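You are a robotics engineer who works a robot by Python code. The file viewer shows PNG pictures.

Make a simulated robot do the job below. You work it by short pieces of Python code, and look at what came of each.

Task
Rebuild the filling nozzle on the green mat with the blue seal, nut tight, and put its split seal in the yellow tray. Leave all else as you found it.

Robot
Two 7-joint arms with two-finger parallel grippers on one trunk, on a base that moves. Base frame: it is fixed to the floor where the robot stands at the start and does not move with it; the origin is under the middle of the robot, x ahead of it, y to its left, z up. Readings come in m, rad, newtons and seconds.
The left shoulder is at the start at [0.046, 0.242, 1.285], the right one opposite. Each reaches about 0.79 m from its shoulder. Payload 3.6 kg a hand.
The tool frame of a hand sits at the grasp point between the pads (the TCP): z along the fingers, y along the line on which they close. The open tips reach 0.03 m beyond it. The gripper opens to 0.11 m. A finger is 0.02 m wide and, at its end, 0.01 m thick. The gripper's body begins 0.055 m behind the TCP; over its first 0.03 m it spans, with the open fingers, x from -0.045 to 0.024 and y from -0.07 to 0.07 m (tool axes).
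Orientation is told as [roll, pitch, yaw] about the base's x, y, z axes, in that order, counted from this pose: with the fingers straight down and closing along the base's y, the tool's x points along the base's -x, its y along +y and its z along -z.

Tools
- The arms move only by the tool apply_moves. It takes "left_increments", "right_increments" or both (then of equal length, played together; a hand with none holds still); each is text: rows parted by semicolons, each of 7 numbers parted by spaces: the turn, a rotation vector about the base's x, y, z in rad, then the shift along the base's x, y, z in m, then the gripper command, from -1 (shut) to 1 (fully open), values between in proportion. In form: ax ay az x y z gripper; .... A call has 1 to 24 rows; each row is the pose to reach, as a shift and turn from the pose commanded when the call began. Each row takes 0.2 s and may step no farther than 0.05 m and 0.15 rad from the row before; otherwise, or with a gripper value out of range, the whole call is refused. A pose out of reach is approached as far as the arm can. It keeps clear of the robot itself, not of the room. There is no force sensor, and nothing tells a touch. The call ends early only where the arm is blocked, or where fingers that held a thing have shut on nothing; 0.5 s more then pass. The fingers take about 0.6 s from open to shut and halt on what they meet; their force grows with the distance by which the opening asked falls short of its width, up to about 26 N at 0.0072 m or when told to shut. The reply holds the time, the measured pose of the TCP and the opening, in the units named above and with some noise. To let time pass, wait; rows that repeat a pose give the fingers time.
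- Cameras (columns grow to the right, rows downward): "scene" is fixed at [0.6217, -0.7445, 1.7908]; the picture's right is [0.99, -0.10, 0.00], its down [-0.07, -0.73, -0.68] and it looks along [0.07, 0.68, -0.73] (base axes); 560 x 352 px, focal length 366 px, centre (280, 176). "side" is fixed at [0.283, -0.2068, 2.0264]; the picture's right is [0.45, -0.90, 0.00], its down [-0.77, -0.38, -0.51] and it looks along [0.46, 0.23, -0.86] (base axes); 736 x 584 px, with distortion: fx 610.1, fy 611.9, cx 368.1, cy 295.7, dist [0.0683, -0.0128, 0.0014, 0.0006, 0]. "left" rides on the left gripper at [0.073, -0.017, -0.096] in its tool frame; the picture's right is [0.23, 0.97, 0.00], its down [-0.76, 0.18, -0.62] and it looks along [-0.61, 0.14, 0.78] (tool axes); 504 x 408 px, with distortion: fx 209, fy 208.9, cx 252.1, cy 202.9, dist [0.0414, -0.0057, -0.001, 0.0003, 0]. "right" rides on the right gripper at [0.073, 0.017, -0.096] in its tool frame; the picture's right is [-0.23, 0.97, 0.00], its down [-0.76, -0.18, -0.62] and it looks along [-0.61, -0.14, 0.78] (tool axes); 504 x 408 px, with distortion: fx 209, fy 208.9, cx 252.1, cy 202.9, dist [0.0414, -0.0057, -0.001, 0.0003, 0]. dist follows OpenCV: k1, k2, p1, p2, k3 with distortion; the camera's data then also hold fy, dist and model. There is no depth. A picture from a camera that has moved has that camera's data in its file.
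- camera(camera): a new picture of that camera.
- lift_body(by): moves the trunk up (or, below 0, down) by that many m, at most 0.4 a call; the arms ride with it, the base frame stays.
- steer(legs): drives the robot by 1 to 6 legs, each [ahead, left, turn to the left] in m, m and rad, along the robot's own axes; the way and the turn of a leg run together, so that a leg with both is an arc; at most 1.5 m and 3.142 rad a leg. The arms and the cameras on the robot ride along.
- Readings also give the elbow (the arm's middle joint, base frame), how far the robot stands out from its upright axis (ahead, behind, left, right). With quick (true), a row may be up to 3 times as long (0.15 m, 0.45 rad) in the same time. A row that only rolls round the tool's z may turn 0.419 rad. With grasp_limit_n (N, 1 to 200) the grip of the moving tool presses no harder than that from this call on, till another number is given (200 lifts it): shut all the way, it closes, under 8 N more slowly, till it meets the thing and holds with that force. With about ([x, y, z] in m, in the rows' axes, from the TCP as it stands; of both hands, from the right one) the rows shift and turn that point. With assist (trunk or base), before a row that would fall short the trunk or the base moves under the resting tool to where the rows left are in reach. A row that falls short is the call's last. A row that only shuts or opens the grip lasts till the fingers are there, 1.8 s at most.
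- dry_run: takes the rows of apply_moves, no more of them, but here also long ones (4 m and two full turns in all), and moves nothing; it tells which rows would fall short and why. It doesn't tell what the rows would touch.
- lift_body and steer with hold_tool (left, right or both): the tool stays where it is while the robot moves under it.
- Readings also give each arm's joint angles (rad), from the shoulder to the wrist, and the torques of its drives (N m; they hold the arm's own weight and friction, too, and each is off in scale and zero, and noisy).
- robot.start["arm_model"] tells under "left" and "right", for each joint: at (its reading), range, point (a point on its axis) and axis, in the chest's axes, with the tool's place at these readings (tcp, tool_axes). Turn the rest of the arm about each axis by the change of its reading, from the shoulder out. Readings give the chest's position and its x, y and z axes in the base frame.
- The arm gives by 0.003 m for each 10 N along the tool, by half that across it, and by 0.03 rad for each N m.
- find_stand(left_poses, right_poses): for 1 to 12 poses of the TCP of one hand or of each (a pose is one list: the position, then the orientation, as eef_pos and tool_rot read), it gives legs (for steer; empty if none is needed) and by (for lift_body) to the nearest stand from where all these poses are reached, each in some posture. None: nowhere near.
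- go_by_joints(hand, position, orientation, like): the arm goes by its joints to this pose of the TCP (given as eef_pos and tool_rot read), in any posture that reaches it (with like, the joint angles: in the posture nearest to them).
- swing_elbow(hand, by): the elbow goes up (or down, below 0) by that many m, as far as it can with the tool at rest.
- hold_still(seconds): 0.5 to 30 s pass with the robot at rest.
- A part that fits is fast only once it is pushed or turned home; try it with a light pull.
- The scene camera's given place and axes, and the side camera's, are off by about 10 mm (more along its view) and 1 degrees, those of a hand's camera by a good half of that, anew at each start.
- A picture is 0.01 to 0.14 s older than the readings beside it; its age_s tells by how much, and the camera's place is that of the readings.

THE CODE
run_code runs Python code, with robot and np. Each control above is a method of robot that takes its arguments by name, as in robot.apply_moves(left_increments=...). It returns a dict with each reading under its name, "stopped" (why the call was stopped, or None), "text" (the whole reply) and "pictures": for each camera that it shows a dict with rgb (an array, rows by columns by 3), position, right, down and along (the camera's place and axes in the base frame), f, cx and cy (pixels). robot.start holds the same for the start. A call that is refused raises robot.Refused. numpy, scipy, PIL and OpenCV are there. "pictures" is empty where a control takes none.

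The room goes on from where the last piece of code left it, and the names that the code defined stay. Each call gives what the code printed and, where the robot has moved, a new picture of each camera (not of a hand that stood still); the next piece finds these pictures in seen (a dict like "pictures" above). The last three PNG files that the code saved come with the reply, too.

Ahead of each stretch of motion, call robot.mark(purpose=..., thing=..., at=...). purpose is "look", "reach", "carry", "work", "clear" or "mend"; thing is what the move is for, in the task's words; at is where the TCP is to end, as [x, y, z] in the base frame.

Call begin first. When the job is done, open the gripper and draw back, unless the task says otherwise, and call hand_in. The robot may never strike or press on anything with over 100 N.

Request:
begin()

```text
The code runs in /workdir/runs/start0.
clock: 0.0
left_eef_pos: [0.3322, 0.42, 1.2188]
left_tool_rot: [0.001, 0.0, 0.002]
left_opening: 0.1102
left_joint angles: [1.326, 1.466, -0.796, 2.065, 2.861, -2.632, 1.719]
left_joint torques: [4.81, 3.93, 4.43, -1.5, -0.09, 0.14, -0.09]
left_elbow: [0.1034, 0.5484, 1.2867]
right_eef_pos: [0.2818, 0.0419, 1.1944]
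right_tool_rot: [0.001, 0.0, 0.0]
right_opening: 0.1099
right_joint angles: [2.004, 0.093, -1.536, 1.965, -1.778, 1.806, -1.841]
right_joint torques: [12.0, 2.77, 6.33, -2.21, 0.05, 0.06, -0.15]
right_elbow: [0.3393, -0.2404, 1.3972]
trunk travel left (down, up): [-0.4, 0.364]
robot x, y, heading: [0.0002, -0.0003, 0.002]
stands out: [0.41, 0.27, 0.618, 0.306]
chest position: [0.0267, -0.0004, 1.2872]
chest axes: [[0.9973, 0.0, -0.0735], [0.0, 1.0, -0.0002], [0.0735, 0.0002, 0.9973]]
at 0 s; pictures: scene, right, left, side
```

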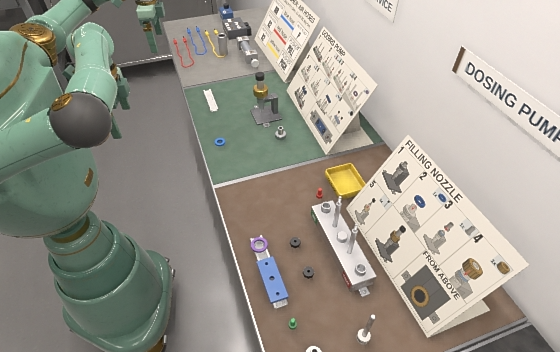

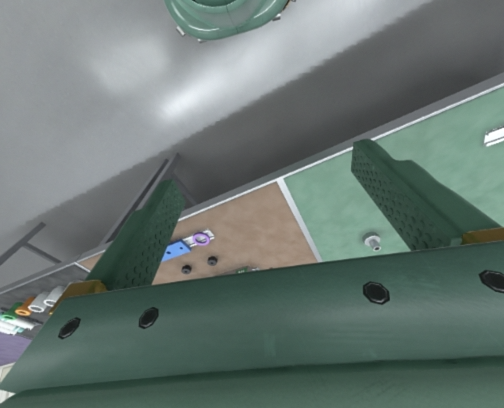

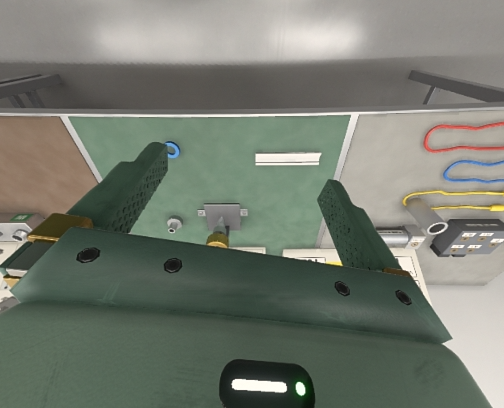

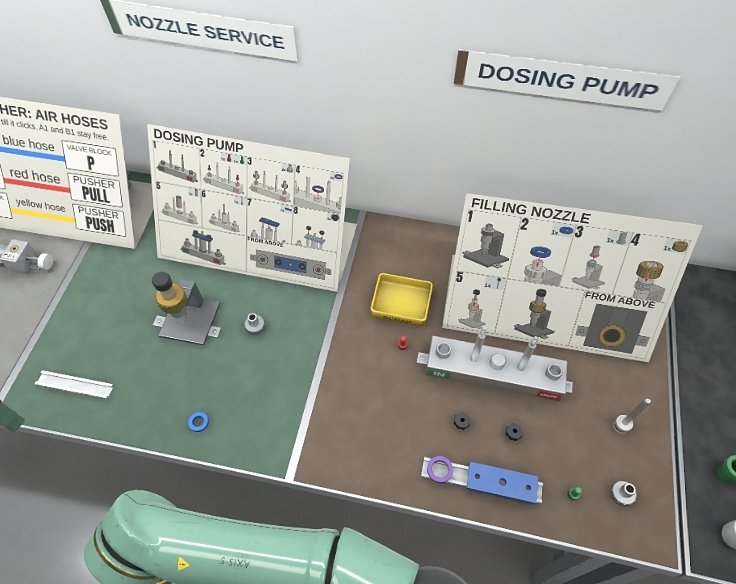

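```python
from PIL import Image
import cv2, os
print(robot.start.keys())
print(robot.start['text'])
P=robot.start['pictures']
for k,p in P.items():
    print(k,{a:b for a,b in p.items() if a!='rgb'}, p['rgb'].shape)
print(robot.start['arm_model'])
def crop(p,box,s,name):
    im=Image.fromarray(p['rgb'] if isinstance(p,dict) else p).crop(box)
    im=im.resize((int(im.width*s),int(im.height*s)),Image.LANCZOS); im.save(name)
crop(P['side'],(435,180,715,370),5,'a.png')
crop(P['side'],(20,240,320,460),4.5,'b.png')
crop(P['scene'],(340,125,540,345),5,'c.png')
```

```text
dict_keys(['stopped', 'text', 'clock', 'left_eef_pos', 'left_tool_rot', 'left_opening', 'left_joint angles', 'left_joint torques', 'left_elbow', 'right_eef_pos', 'right_tool_rot', 'right_opening', 'right_joint angles', 'right_joint torques', 'right_elbow', 'trunk travel left (down, up)', 'robot x, y, heading', 'stands out', 'chest position', 'chest axes', 'pictures', 'arm_model'])
clock: 0.0
left_eef_pos: [0.3322, 0.42, 1.2188]
left_tool_rot: [0.001, 0.0, 0.002]
left_opening: 0.1102
left_joint angles: [1.326, 1.466, -0.796, 2.065, 2.861, -2.632, 1.719]
left_joint torques: [4.81, 3.93, 4.43, -1.5, -0.09, 0.14, -0.09]
left_elbow: [0.1034, 0.5484, 1.2867]
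right_eef_pos: [0.2818, 0.0419, 1.1944]
right_tool_rot: [0.001, 0.0, 0.0]
right_opening: 0.1099
right_joint angles: [2.004, 0.093, -1.536, 1.965, -1.778, 1.806, -1.841]
right_joint torques: [12.0, 2.77, 6.33, -2.21, 0.05, 0.06, -0.15]
right_elbow: [0.3393, -0.2404, 1.3972]
trunk travel left (down, up): [-0.4, 0.364]
robot x, y, heading: [0.0002, -0.0003, 0.002]
stands out: [0.41, 0.27, 0.618, 0.306]
chest position: [0.0267, -0.0004, 1.2872]
chest axes: [[0.9973, 0.0, -0.0735], [0.0, 1.0, -0.0002], [0.0735, 0.0002, 0.9973]]
scene {'position': array([ 0.6217, -0.7445,  1.7908]), 'right': array([ 0.9948, -0.1016,  0.    ]), 'down': array([-0.0744, -0.7284, -0.6811]), 'along': array([ 0.0692,  0.6776, -0.7322]), 'f': 366.3, 'cx': 280.0, 'cy': 176.0, 'age_s': 0.05} (352, 560, 3)
right {'position': array([0.2083, 0.057 , 1.2901]), 'right': array([ 2.279e-01,  9.736e-01, -1.000e-04]), 'down': array([ 0.7613, -0.1782,  0.6234]), 'along': array([ 0.6069, -0.1421, -0.7819]), 'f': 209.0, 'cx': 252.1, 'cy': 202.9, 'fy': 208.9, 'dist': array([ 0.0414, -0.0057, -0.001 ,  0.0003,  0.    ]), 'model': 'radial', 'age_s': 0.046} (408, 504, 3)
left {'position': array([0.2597, 0.4045, 1.3152]), 'right': array([-2.283e-01,  9.736e-01, -1.000e-04]), 'down': array([0.7622, 0.1788, 0.622 ]), 'along': array([ 0.6056,  0.1418, -0.783 ]), 'f': 209.0, 'cx': 252.1, 'cy': 202.9, 'fy': 208.9, 'dist': array([ 0.0414, -0.0057, -0.001 ,  0.0003,  0.    ]), 'model': 'radial', 'age_s': 0.03} (408, 504, 3)
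side {'position': array([ 0.283 , -0.2068,  2.0264]), 'right': array([ 0.445 , -0.8955,  0.    ]), 'down': array([-0.7683, -0.3818, -0.5138]), 'along': array([ 0.4601,  0.2286, -0.8579]), 'f': 610.1, 'cx': 368.1, 'cy': 295.7, 'fy': 611.9, 'dist': array([ 0.0683, -0.0128,  0.0014,  0.0006,  0.    ]), 'model': 'radial', 'age_s': 0.044} (584, 736, 3)
{'left': {'at': [1.32593, 1.46573, -0.79657, 2.06455, 2.8599, -2.63196, 1.71967], 'range': [[-1.15192, 2.96706], [-0.40143, 2.56563], [-2.56563, 2.56563], [0.03491, 2.51327], [-2.86234, 2.86234], [-2.86234, 2.86234], [-3.00197, 3.00197]], 'point': [[0.0195, 0.1734, 0.0003], [0.0195, 0.2414, 0.0003], [0.029, 0.3345, -0.0021], [0.0763, 0.5495, 0.0072], [0.156, 0.5245, 0.0557], [0.2948, 0.4192, 0.1454], [0.2988, 0.4192, 0.0905]], 'axis': [[0.0, -1.0, -0.0002], [0.2421, -0.0002, 0.9703], [-0.1017, -0.9945, 0.0252], [0.5016, -0.0731, -0.862], [-0.7083, 0.5375, -0.4577], [-0.891, 0.1275, 0.4357], [-0.0737, -0.0003, 0.9973]], 'slides': [False, False, False, False, False, False, False], 'tcp': [0.3088, 0.4193, -0.0441], 'tool_axes': [[-0.9973, -0.0009, -0.0737], [-0.001, 1.0, 0.0002], [0.0737, 0.0003, -0.9973]]}, 'right': {'at': [2.00434, 0.09303, -1.53624, 1.96576, -1.77867, 1.80642, -1.84132], 'range': [[-1.15192, 2.96706], [-0.40143, 2.56563], [-2.56563, 2.56563], [0.03491, 2.51327], [-2.86234, 2.86234], [-2.86234, 2.86234], [-3.00197, 3.00197]], 'point': [[0.0195, -0.174, 0.0002], [0.0195, -0.242, 0.0002], [0.1041, -0.2507, 0.0394], [0.3034, -0.242, 0.1328], [0.3024, -0.1454, 0.1361], [0.2469, 0.0415, 0.1173], [0.251, 0.0415, 0.0624]], 'axis': [[0.0, -1.0, -0.0002], [0.4204, 0.0002, -0.9074], [0.9034, -0.093, 0.4185], [-0.423, -0.0347, 0.9054], [-0.2832, 0.9543, -0.0958], [-0.7954, 0.2319, -0.56], [0.0735, 0.0003, -0.9973]], 'slides':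 [False, False, False, False, False, False, False], 'tcp': [0.2609, 0.0415, -0.0722], 'tool_axes': [[-0.9973, 0.0004, -0.0735], [0.0004, 1.0, 0.0004], [0.0735, 0.0003, -0.9973]]}}
at 0 s; pictures: a.png, b.png, c.png
```

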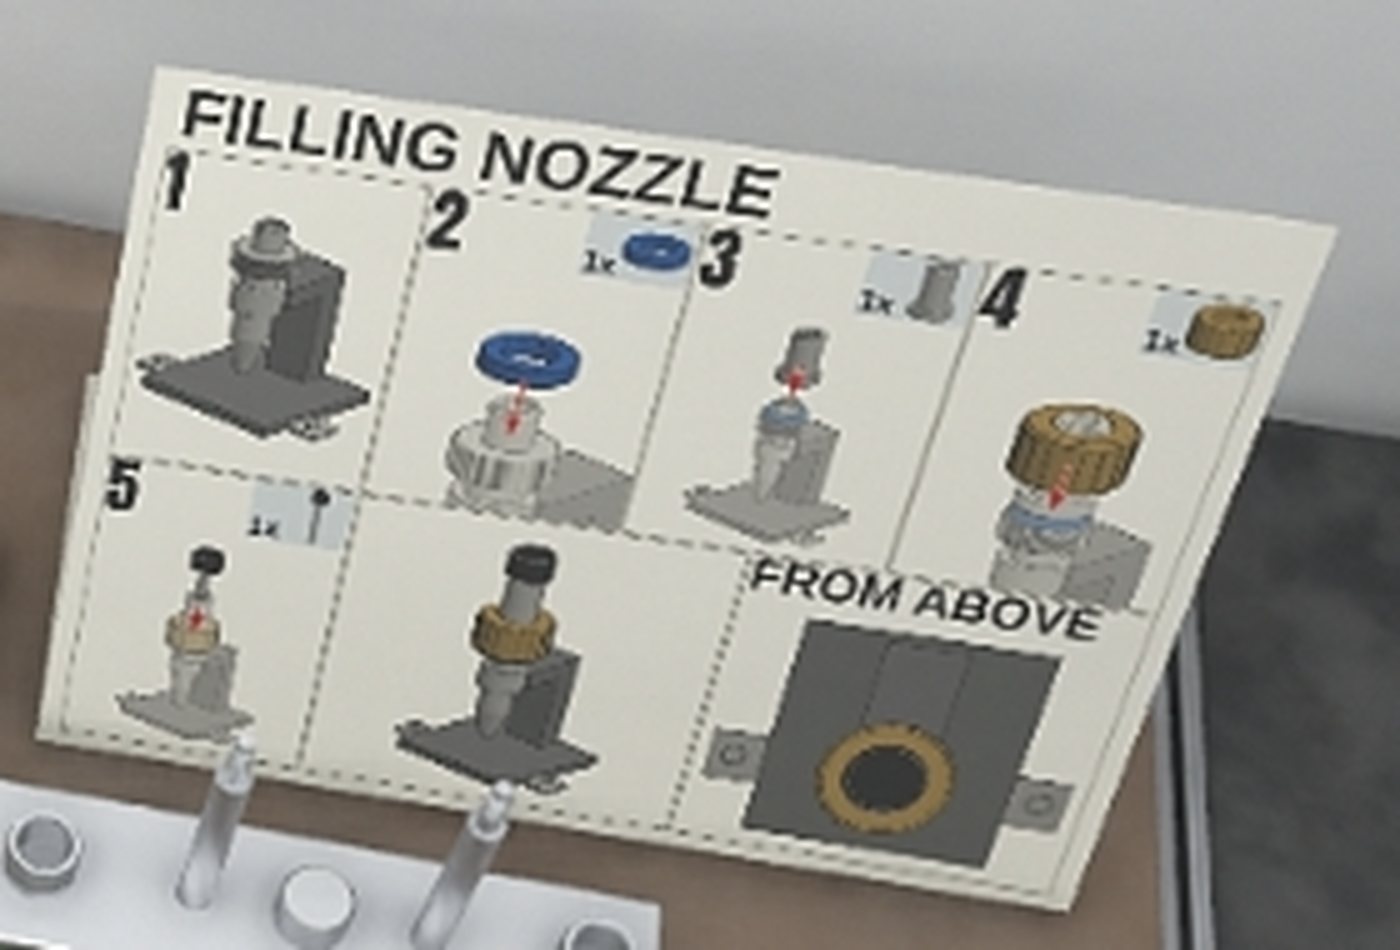

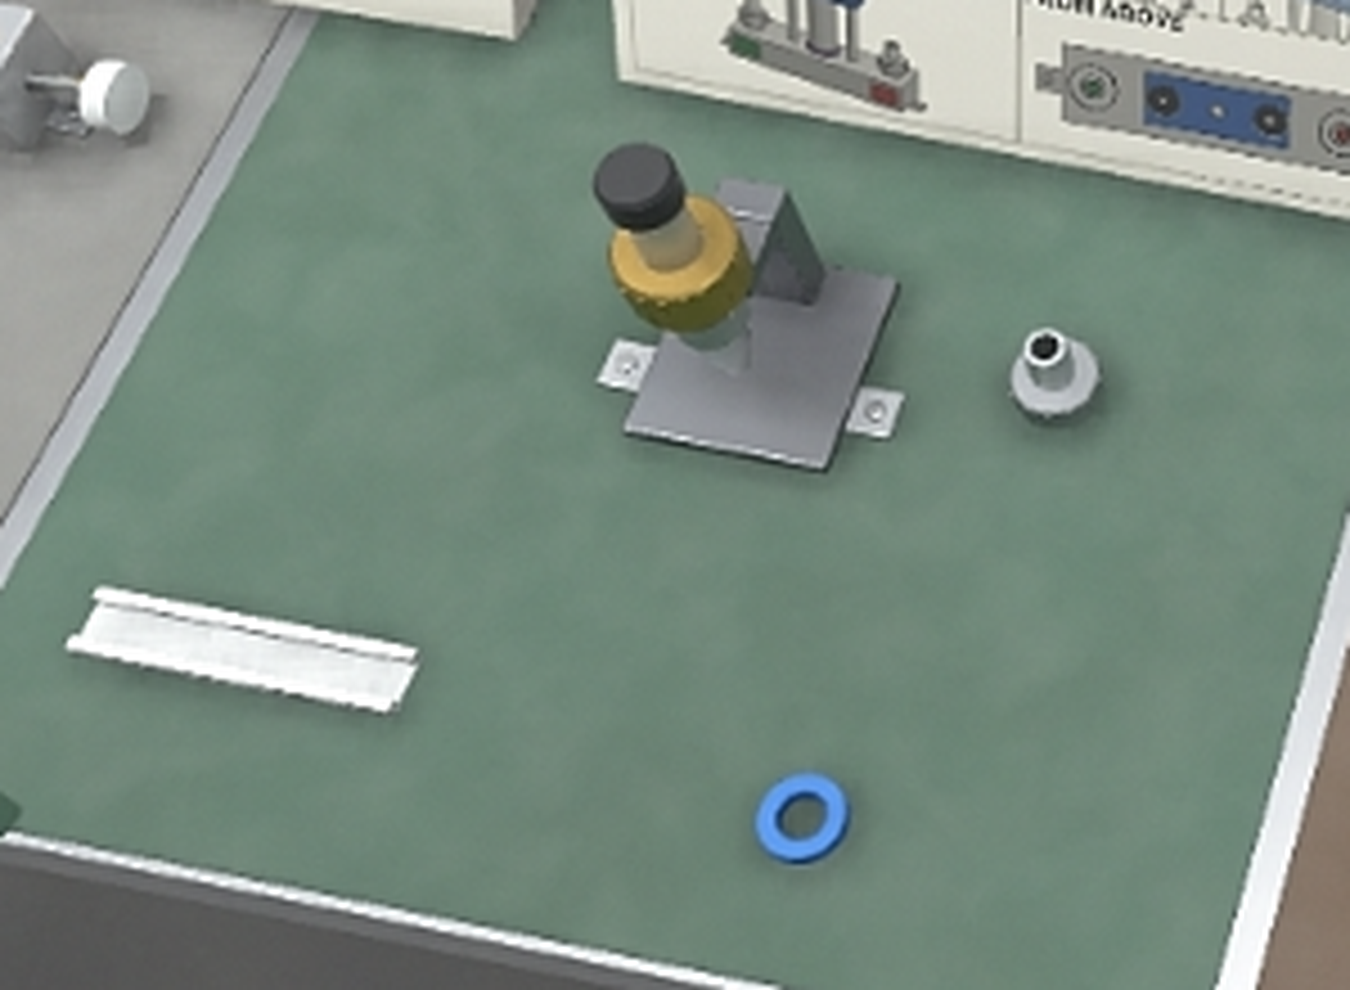

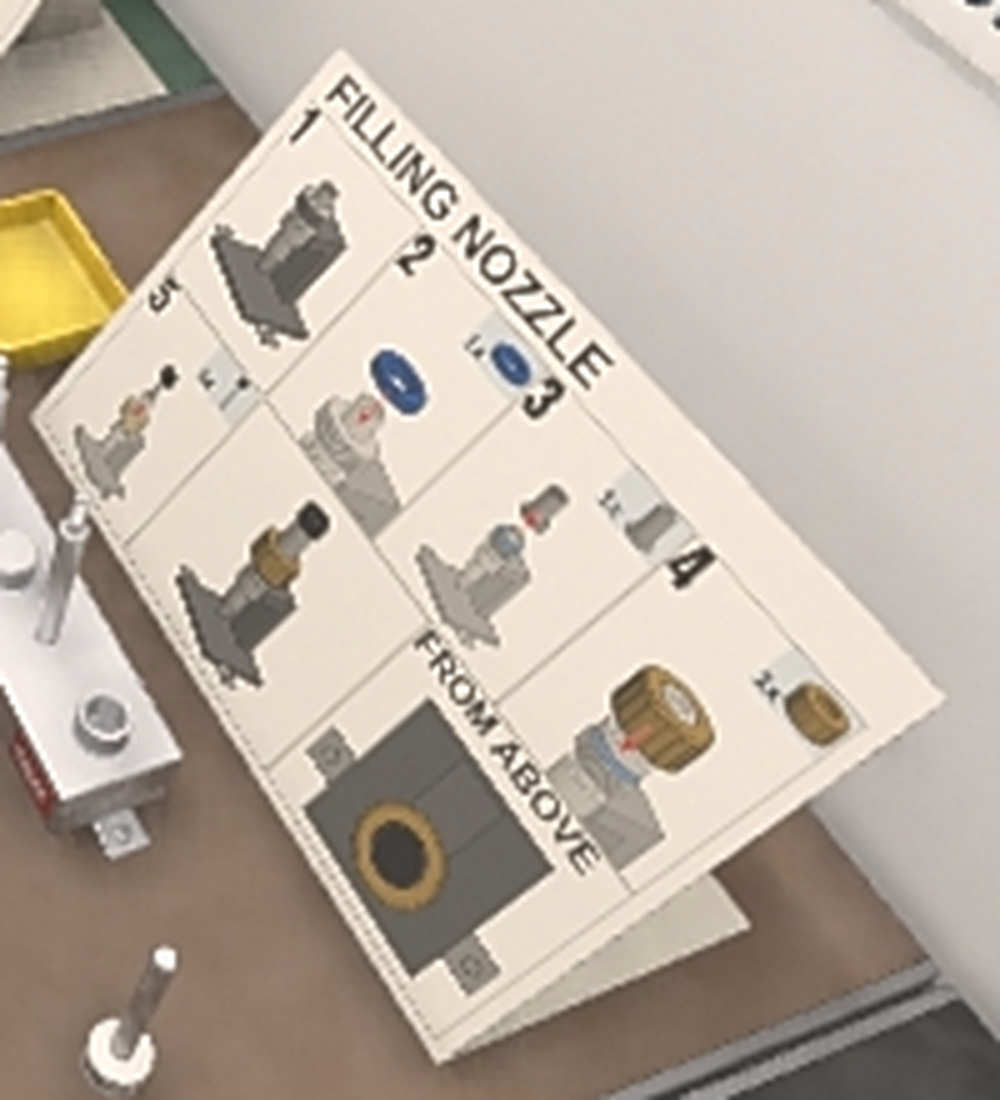

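```python
def avg(cam,n=8):
    ps=[robot.camera(camera=cam)['pictures'][cam] for i in range(n)]
    p=dict(ps[-1]); p['rgb']=np.clip(np.mean([q['rgb'].astype(float) for q in ps],0)+.5,0,255).astype(np.uint8)
    for k in ['position','right','down','along']:
        p[k]=np.mean([q[k] for q in ps],0)
    return p
A={c:avg(c) for c in ['scene','side','left','right']}
crop(A['scene'],(180,55,380,215),6,'a.png')
crop(A['left'],(140,125,340,265),6,'b.png')
crop(A['side'],(135,115,365,305),6,'c.png')
print(robot.camera(camera='side')['text'])
```

```text
taken
at 0 s; pictures: a.png, b.png, c.png
```

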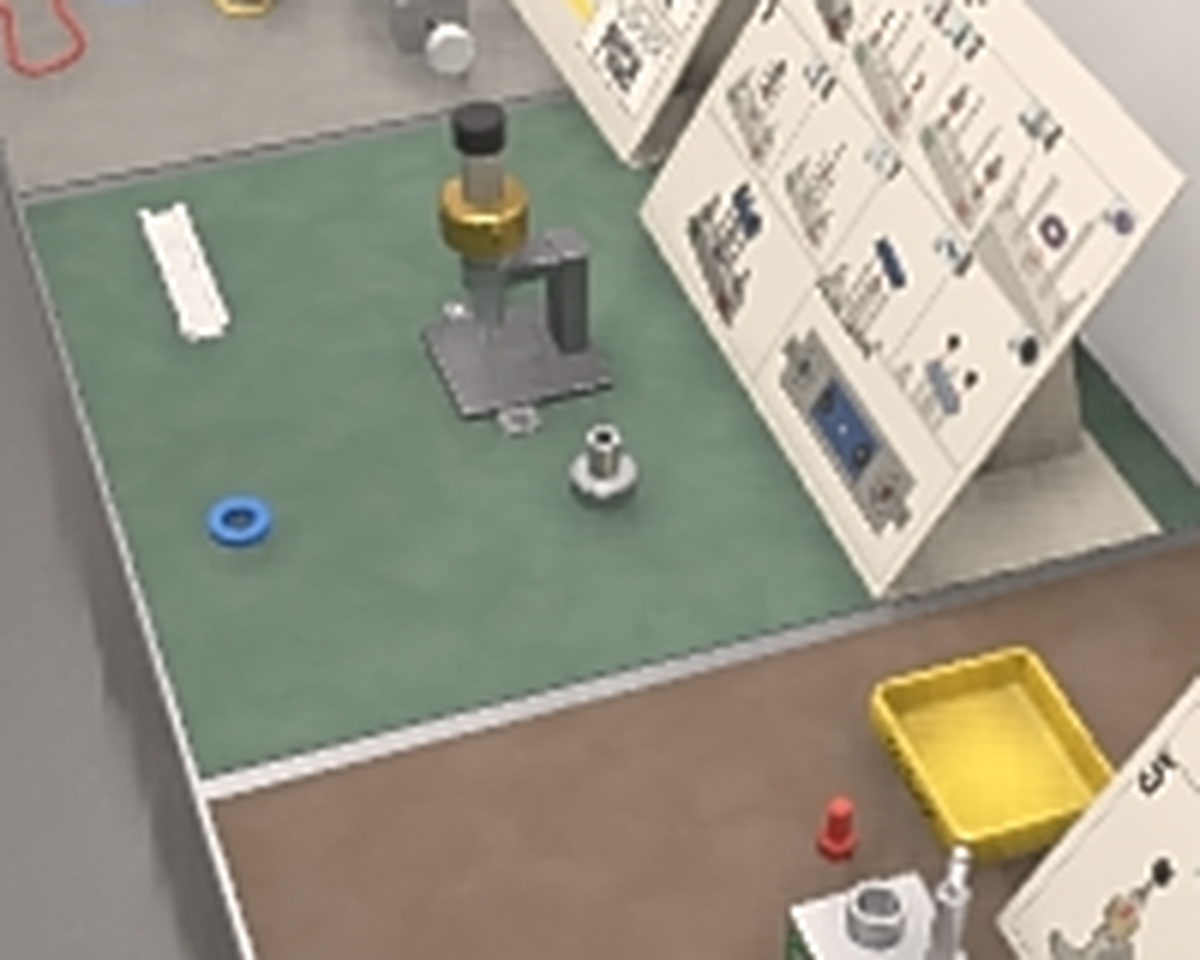

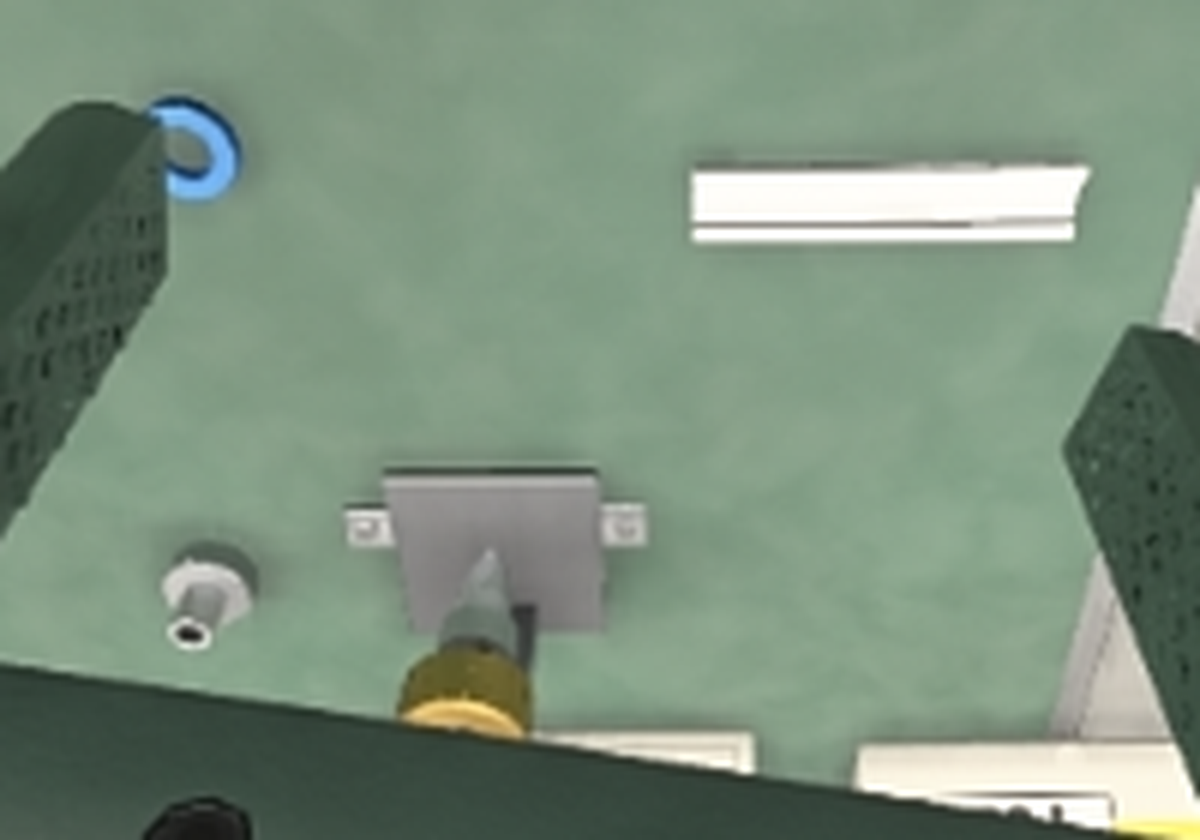

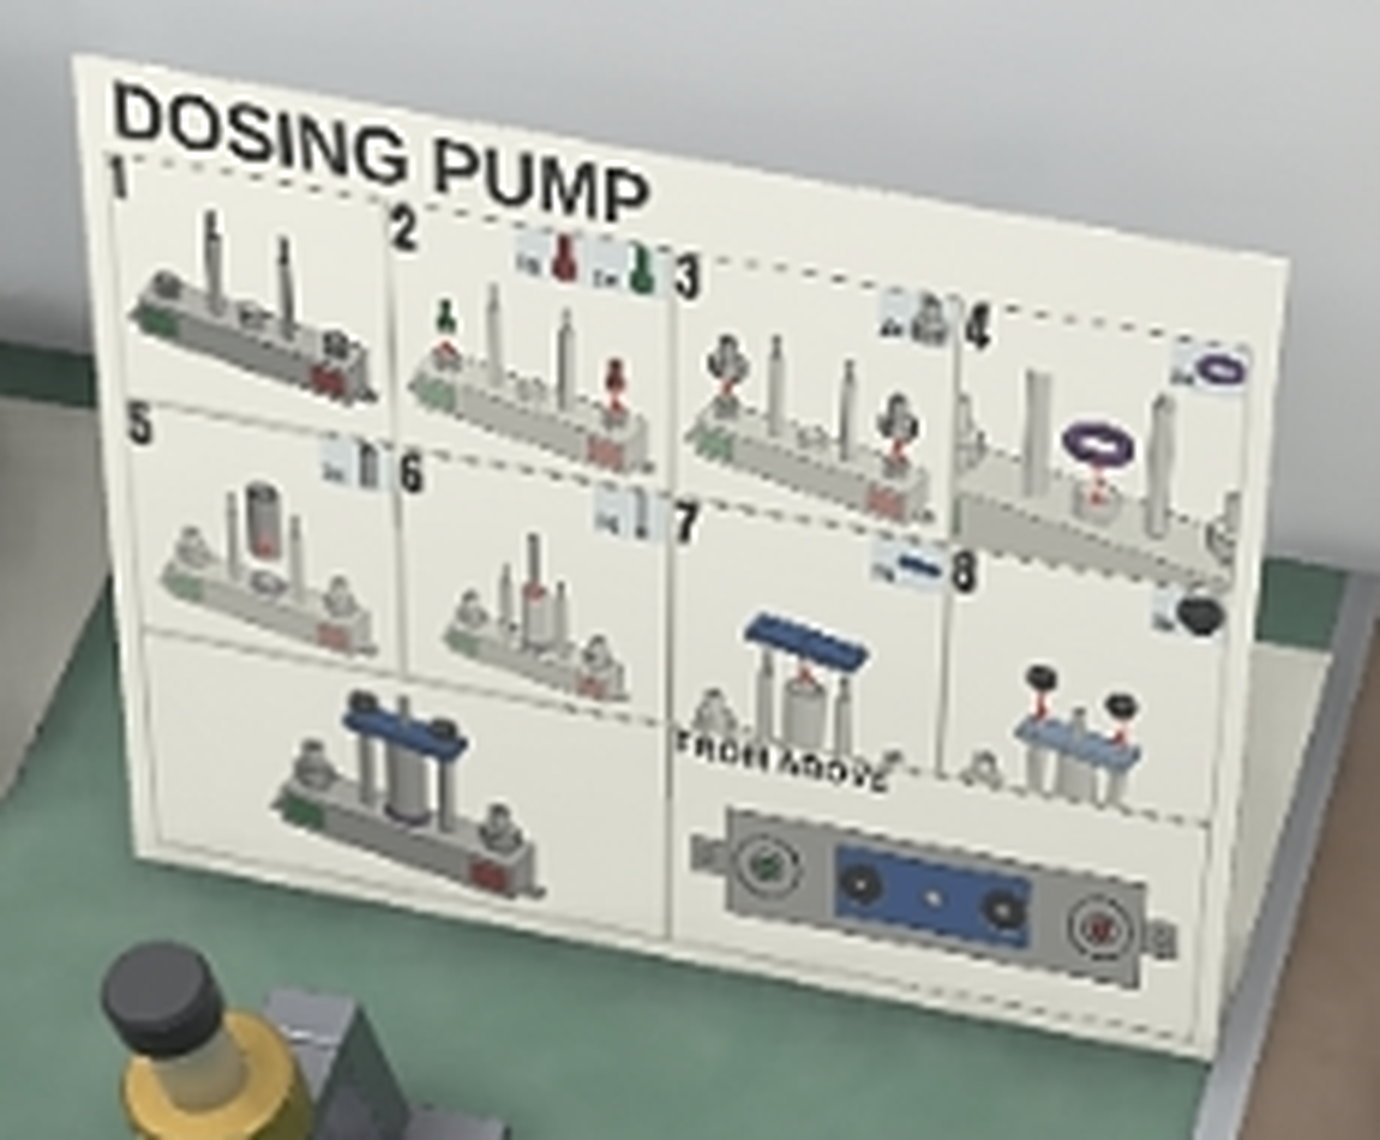

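```python
from scipy.spatial.transform import Rotation as Rot
from scipy.optimize import least_squares
from PIL import ImageDraw
def KD(p):
    K=np.array([[p['f'],0,p['cx']],[0,p.get('fy',p['f']),p['cy']],[0,0,1.]])
    return K,np.array(p.get('dist',np.zeros(5)),float)
def Rc(p):
    M=np.array([p['right'],p['down'],p['along']]).T
    u,s,v=np.linalg.svd(M); return u@v
def ray(p,uv):
    K,D=KD(p)
    n=cv2.undistortPoints(np.array([[uv]],float),K,D)[0,0]
    d=Rc(p)@np.array([n[0],n[1],1]); return np.array(p['position']),d/np.linalg.norm(d)
def proj(p,X):
    K,D=KD(p); X=np.atleast_2d(X).astype(float)
    Y=(X-p['position'])@Rc(p)
    return cv2.projectPoints(Y,np.zeros(3),np.zeros(3),K,D)[0][:,0]
def onz(p,uv,z):
    o,d=ray(p,uv); return o+d*(z-o[2])/d[2]
def tri(obs):
    M=np.zeros((3,3));b=np.zeros(3);rs=[ray(p,uv) for p,uv in obs]
    for o,d in rs:
        Q=np.eye(3)-np.outer(d,d);M+=Q;b+=Q@o
    X=np.linalg.solve(M,b)
    return X,[round(float(np.linalg.norm(np.cross(X-o,d)))*1000,1) for o,d in rs]
def gcrop(p,box,s,name=None,step=10,pts=None,curves=None):
    im=Image.fromarray(p['rgb']).crop(box); im=im.resize((int(im.width*s),int(im.height*s)),Image.BICUBIC)
    d=ImageDraw.Draw(im)
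    T=lambda u,v:((u+.5-box[0])*s,(v+.5-box[1])*s)
    for u in range((box[0]//step+1)*step,box[2],step):
        x=T(u,0)[0]; d.line([(x,0),(x,8)],fill=(255,0,0)); d.text((x+2,8),str(u),fill=(255,0,0))
    for v in range((box[1]//step+1)*step,box[3],step):
        y=T(0,v)[1]; d.line([(0,y),(8,y)],fill=(255,0,0)); d.text((10,y-5),str(v),fill=(255,0,0))
    if pts is not None:
        for u,v in pts:
            x,y=T(u,v); d.line([(x-4,y),(x+4,y)],fill=(255,0,255)); d.line([(x,y-4),(x,y+4)],fill=(255,0,255))
    if curves is not None:
        for c in curves:
            d.line([T(u,v) for u,v in c],fill=(255,0,255))
    if name: im.save(name)
    return im
np.set_printoptions(precision=4,suppress=True,linewidth=150)
gcrop(A['side'],(140,262,275,352),10,'a.png')
gcrop(A['scene'],(235,65,300,145),14,'b.png')
gcrop(A['left'],(158,192,258,256),13,'c.png')
```

```text
at 0 s; pictures: a.png, b.png, c.png
```

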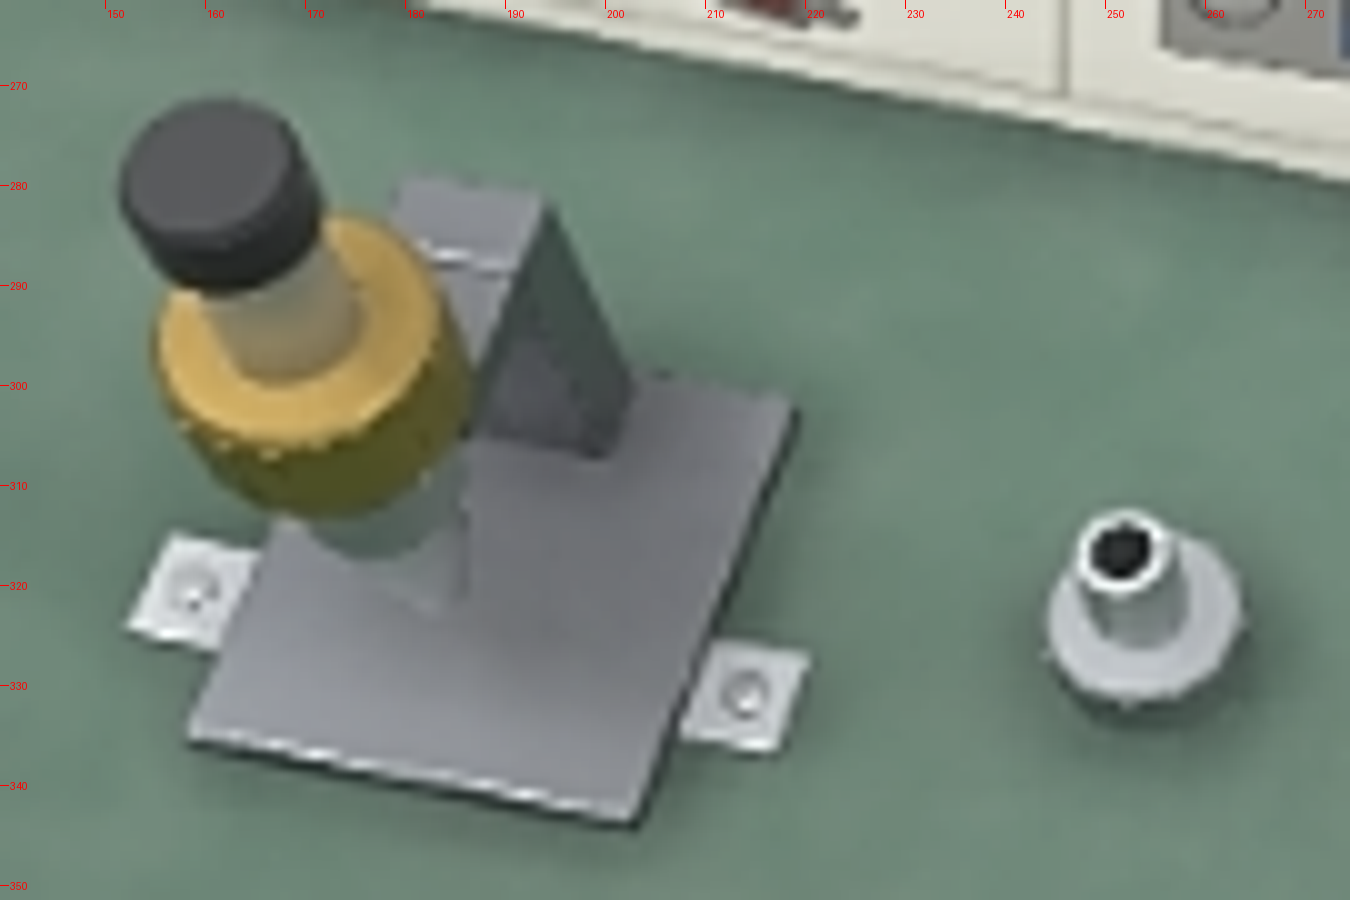

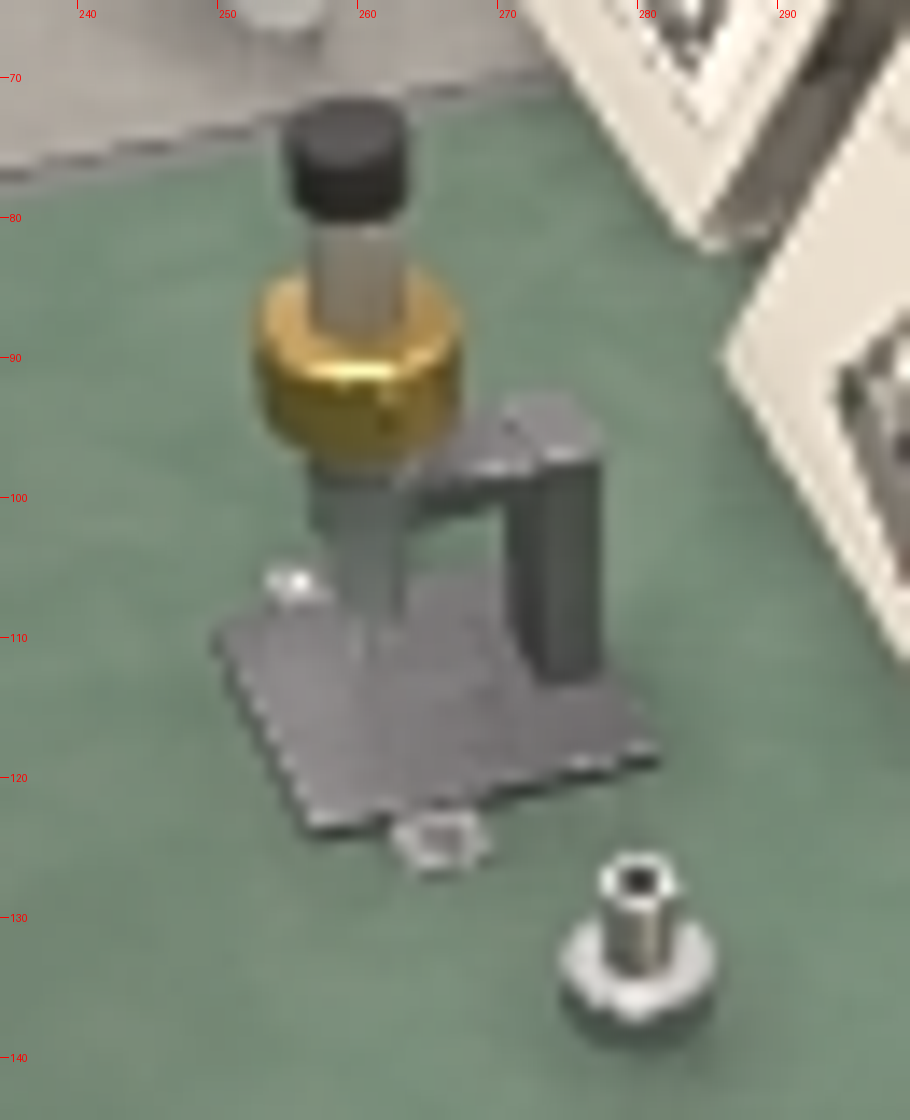

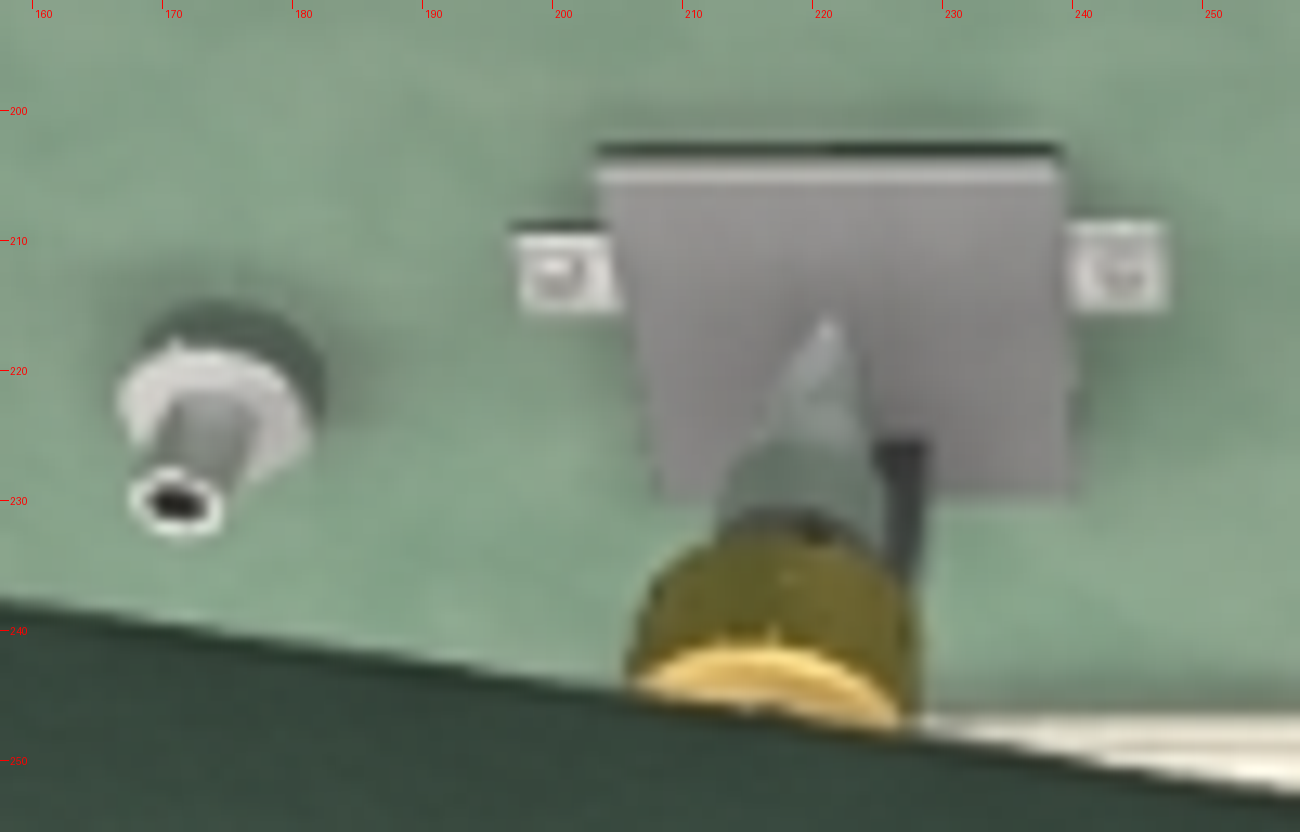

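```python
def px(box,s,x,y): return (box[0]+x/s-.5, box[1]+y/s-.5)
sd=lambda x,y:px((140,262),10,x,y); sc=lambda x,y:px((235,65),14,x,y); lf=lambda x,y:px((158,192),13,x,y)
O={
'port':{'side':sd(1121,551),'scene':sc(639,880),'left':lf(177,503)},
'boltR':{'side':sd(745,693),'scene':sc(440,838),'left':lf(560,275)},
'boltL':{'side':sd(194,588),'scene':sc(293,582),'left':lf(1120,272)},
'cFR':{'side':sd(634,820),'scene':sc(308,826),'left':lf(596,170)},
'cFL':{'side':sd(187,734),'scene':sc(212,634),'left':lf(1065,170)},
'cBR':{'side':sd(795,398),'scene':sc(661,752),'left':lf(660,502)},
'knob':{'side':sd(208,164),'scene':sc(347,132)},
'nut':{'side':sd(297,328),'scene':sc(358,318)},
'seal':{'side':px((20,240),4.5,803,815),'scene':px((180,55),6,240,518),'left':px((140,125),6,183,153)},
'chFR':{'side':px((20,240),4.5,390,710),'scene':px((180,55),6,185,338),'left':px((140,125),6,692,170)},
'chBL':{'side':px((20,240),4.5,97,588),'scene':px((180,55),6,184,203),'left':px((140,125),6,1075,240)},
}
for k,o in O.items():
    print(k,*tri([(A[c],uv) for c,uv in o.items()]), tri([(A[c],o[c]) for c in ['side','scene']])[0])
gcrop(A['right'],(150,110,504,290),4,'a.png',step=20)
gcrop(A['side'],(340,255,460,365),8,'b.png')
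gcrop(A['side'],(25,360,225,440),7,'c.png')
```

```text
port [0.7225 0.2865 0.9206] [5.5, 13.4, 11.7] [0.7216 0.2747 0.9419]
boltR [0.6737 0.355  0.8841] [5.2, 13.2, 11.4] [0.6741 0.343  0.9043]
boltL [0.6411 0.4701 0.8888] [5.6, 12.4, 11.0] [0.6416 0.4549 0.9101]
cFR [0.6381 0.359  0.8879] [6.9, 13.1, 10.1] [0.6383 0.3441 0.9102]
cFL [0.6157 0.4528 0.8863] [5.5, 12.0, 8.7] [0.6164 0.4399 0.9041]
cBR [0.7379 0.3838 0.8854] [4.2, 13.7, 12.4] [0.7375 0.3726 0.9052]
knob [0.6603 0.4034 1.0842] [6.2, 6.2] [0.6603 0.4034 1.0842]
nut [0.66   0.4019 1.0298] [7.2, 7.2] [0.66   0.4019 1.0298]
seal [0.4974 0.2743 0.8888] [8.4, 11.7, 8.1] [0.4999 0.26   0.91  ]
chFR [0.4589 0.4561 0.8931] [5.6, 10.7, 7.9] [0.4622 0.4451 0.9074]
chBL [0.4516 0.6023 0.8994] [6.2, 14.5, 8.7] [0.4551 0.5939 0.9106]
at 0 s; pictures: a.png, b.png, c.png
```

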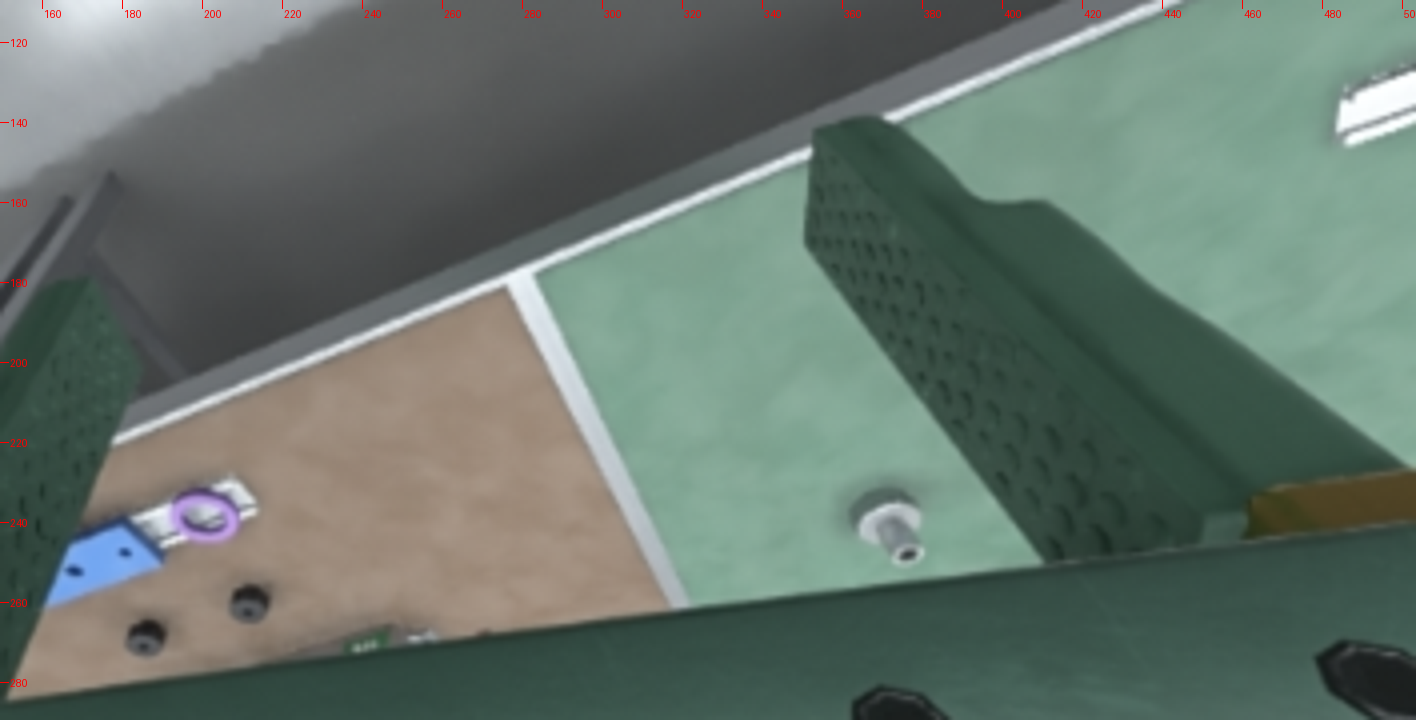

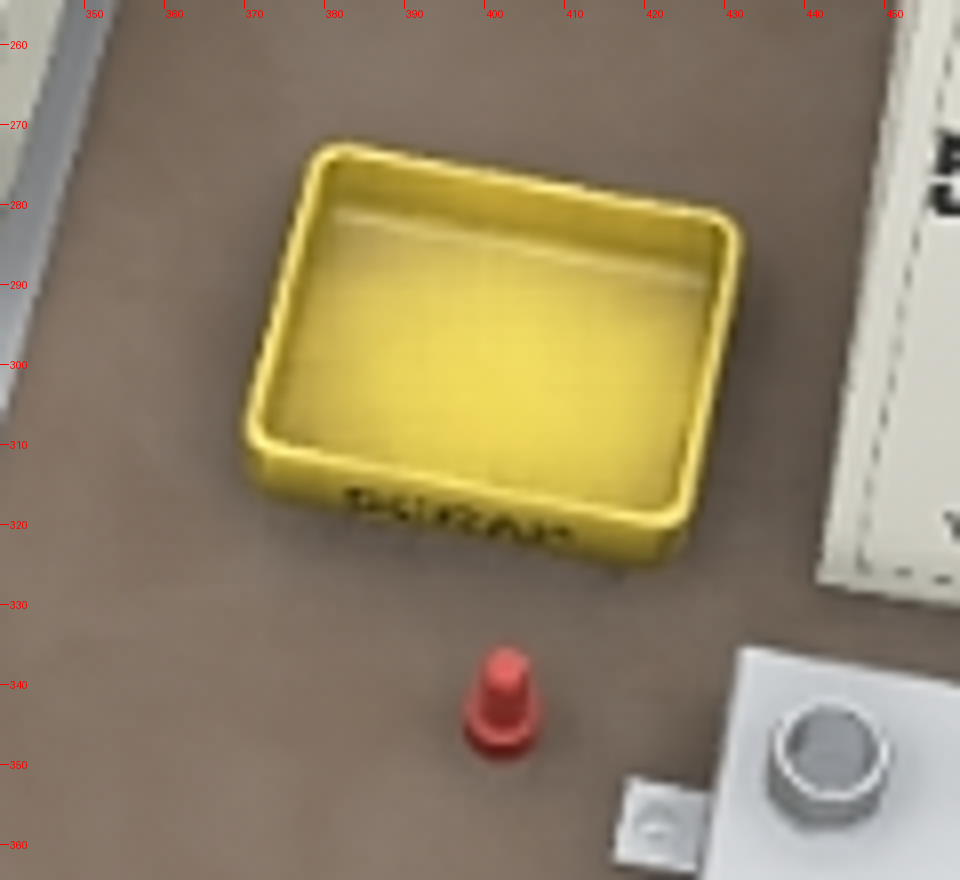

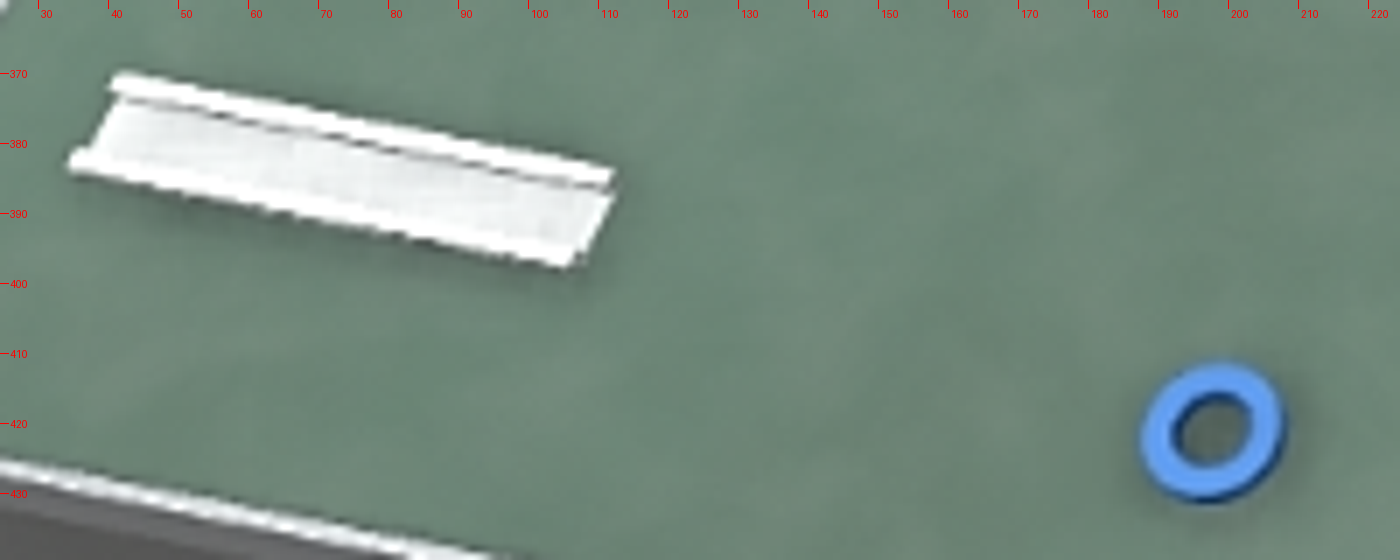

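```python
gcrop(A['side'],(405,385,665,520),5.5,'a.png')
gcrop(A['scene'],(200,150,400,352),6,'b.png')
gcrop(A['left'],(0,95,504,290),3,'c.png',step=20)
```

```text
at 0 s; pictures: a.png, b.png, c.png
```

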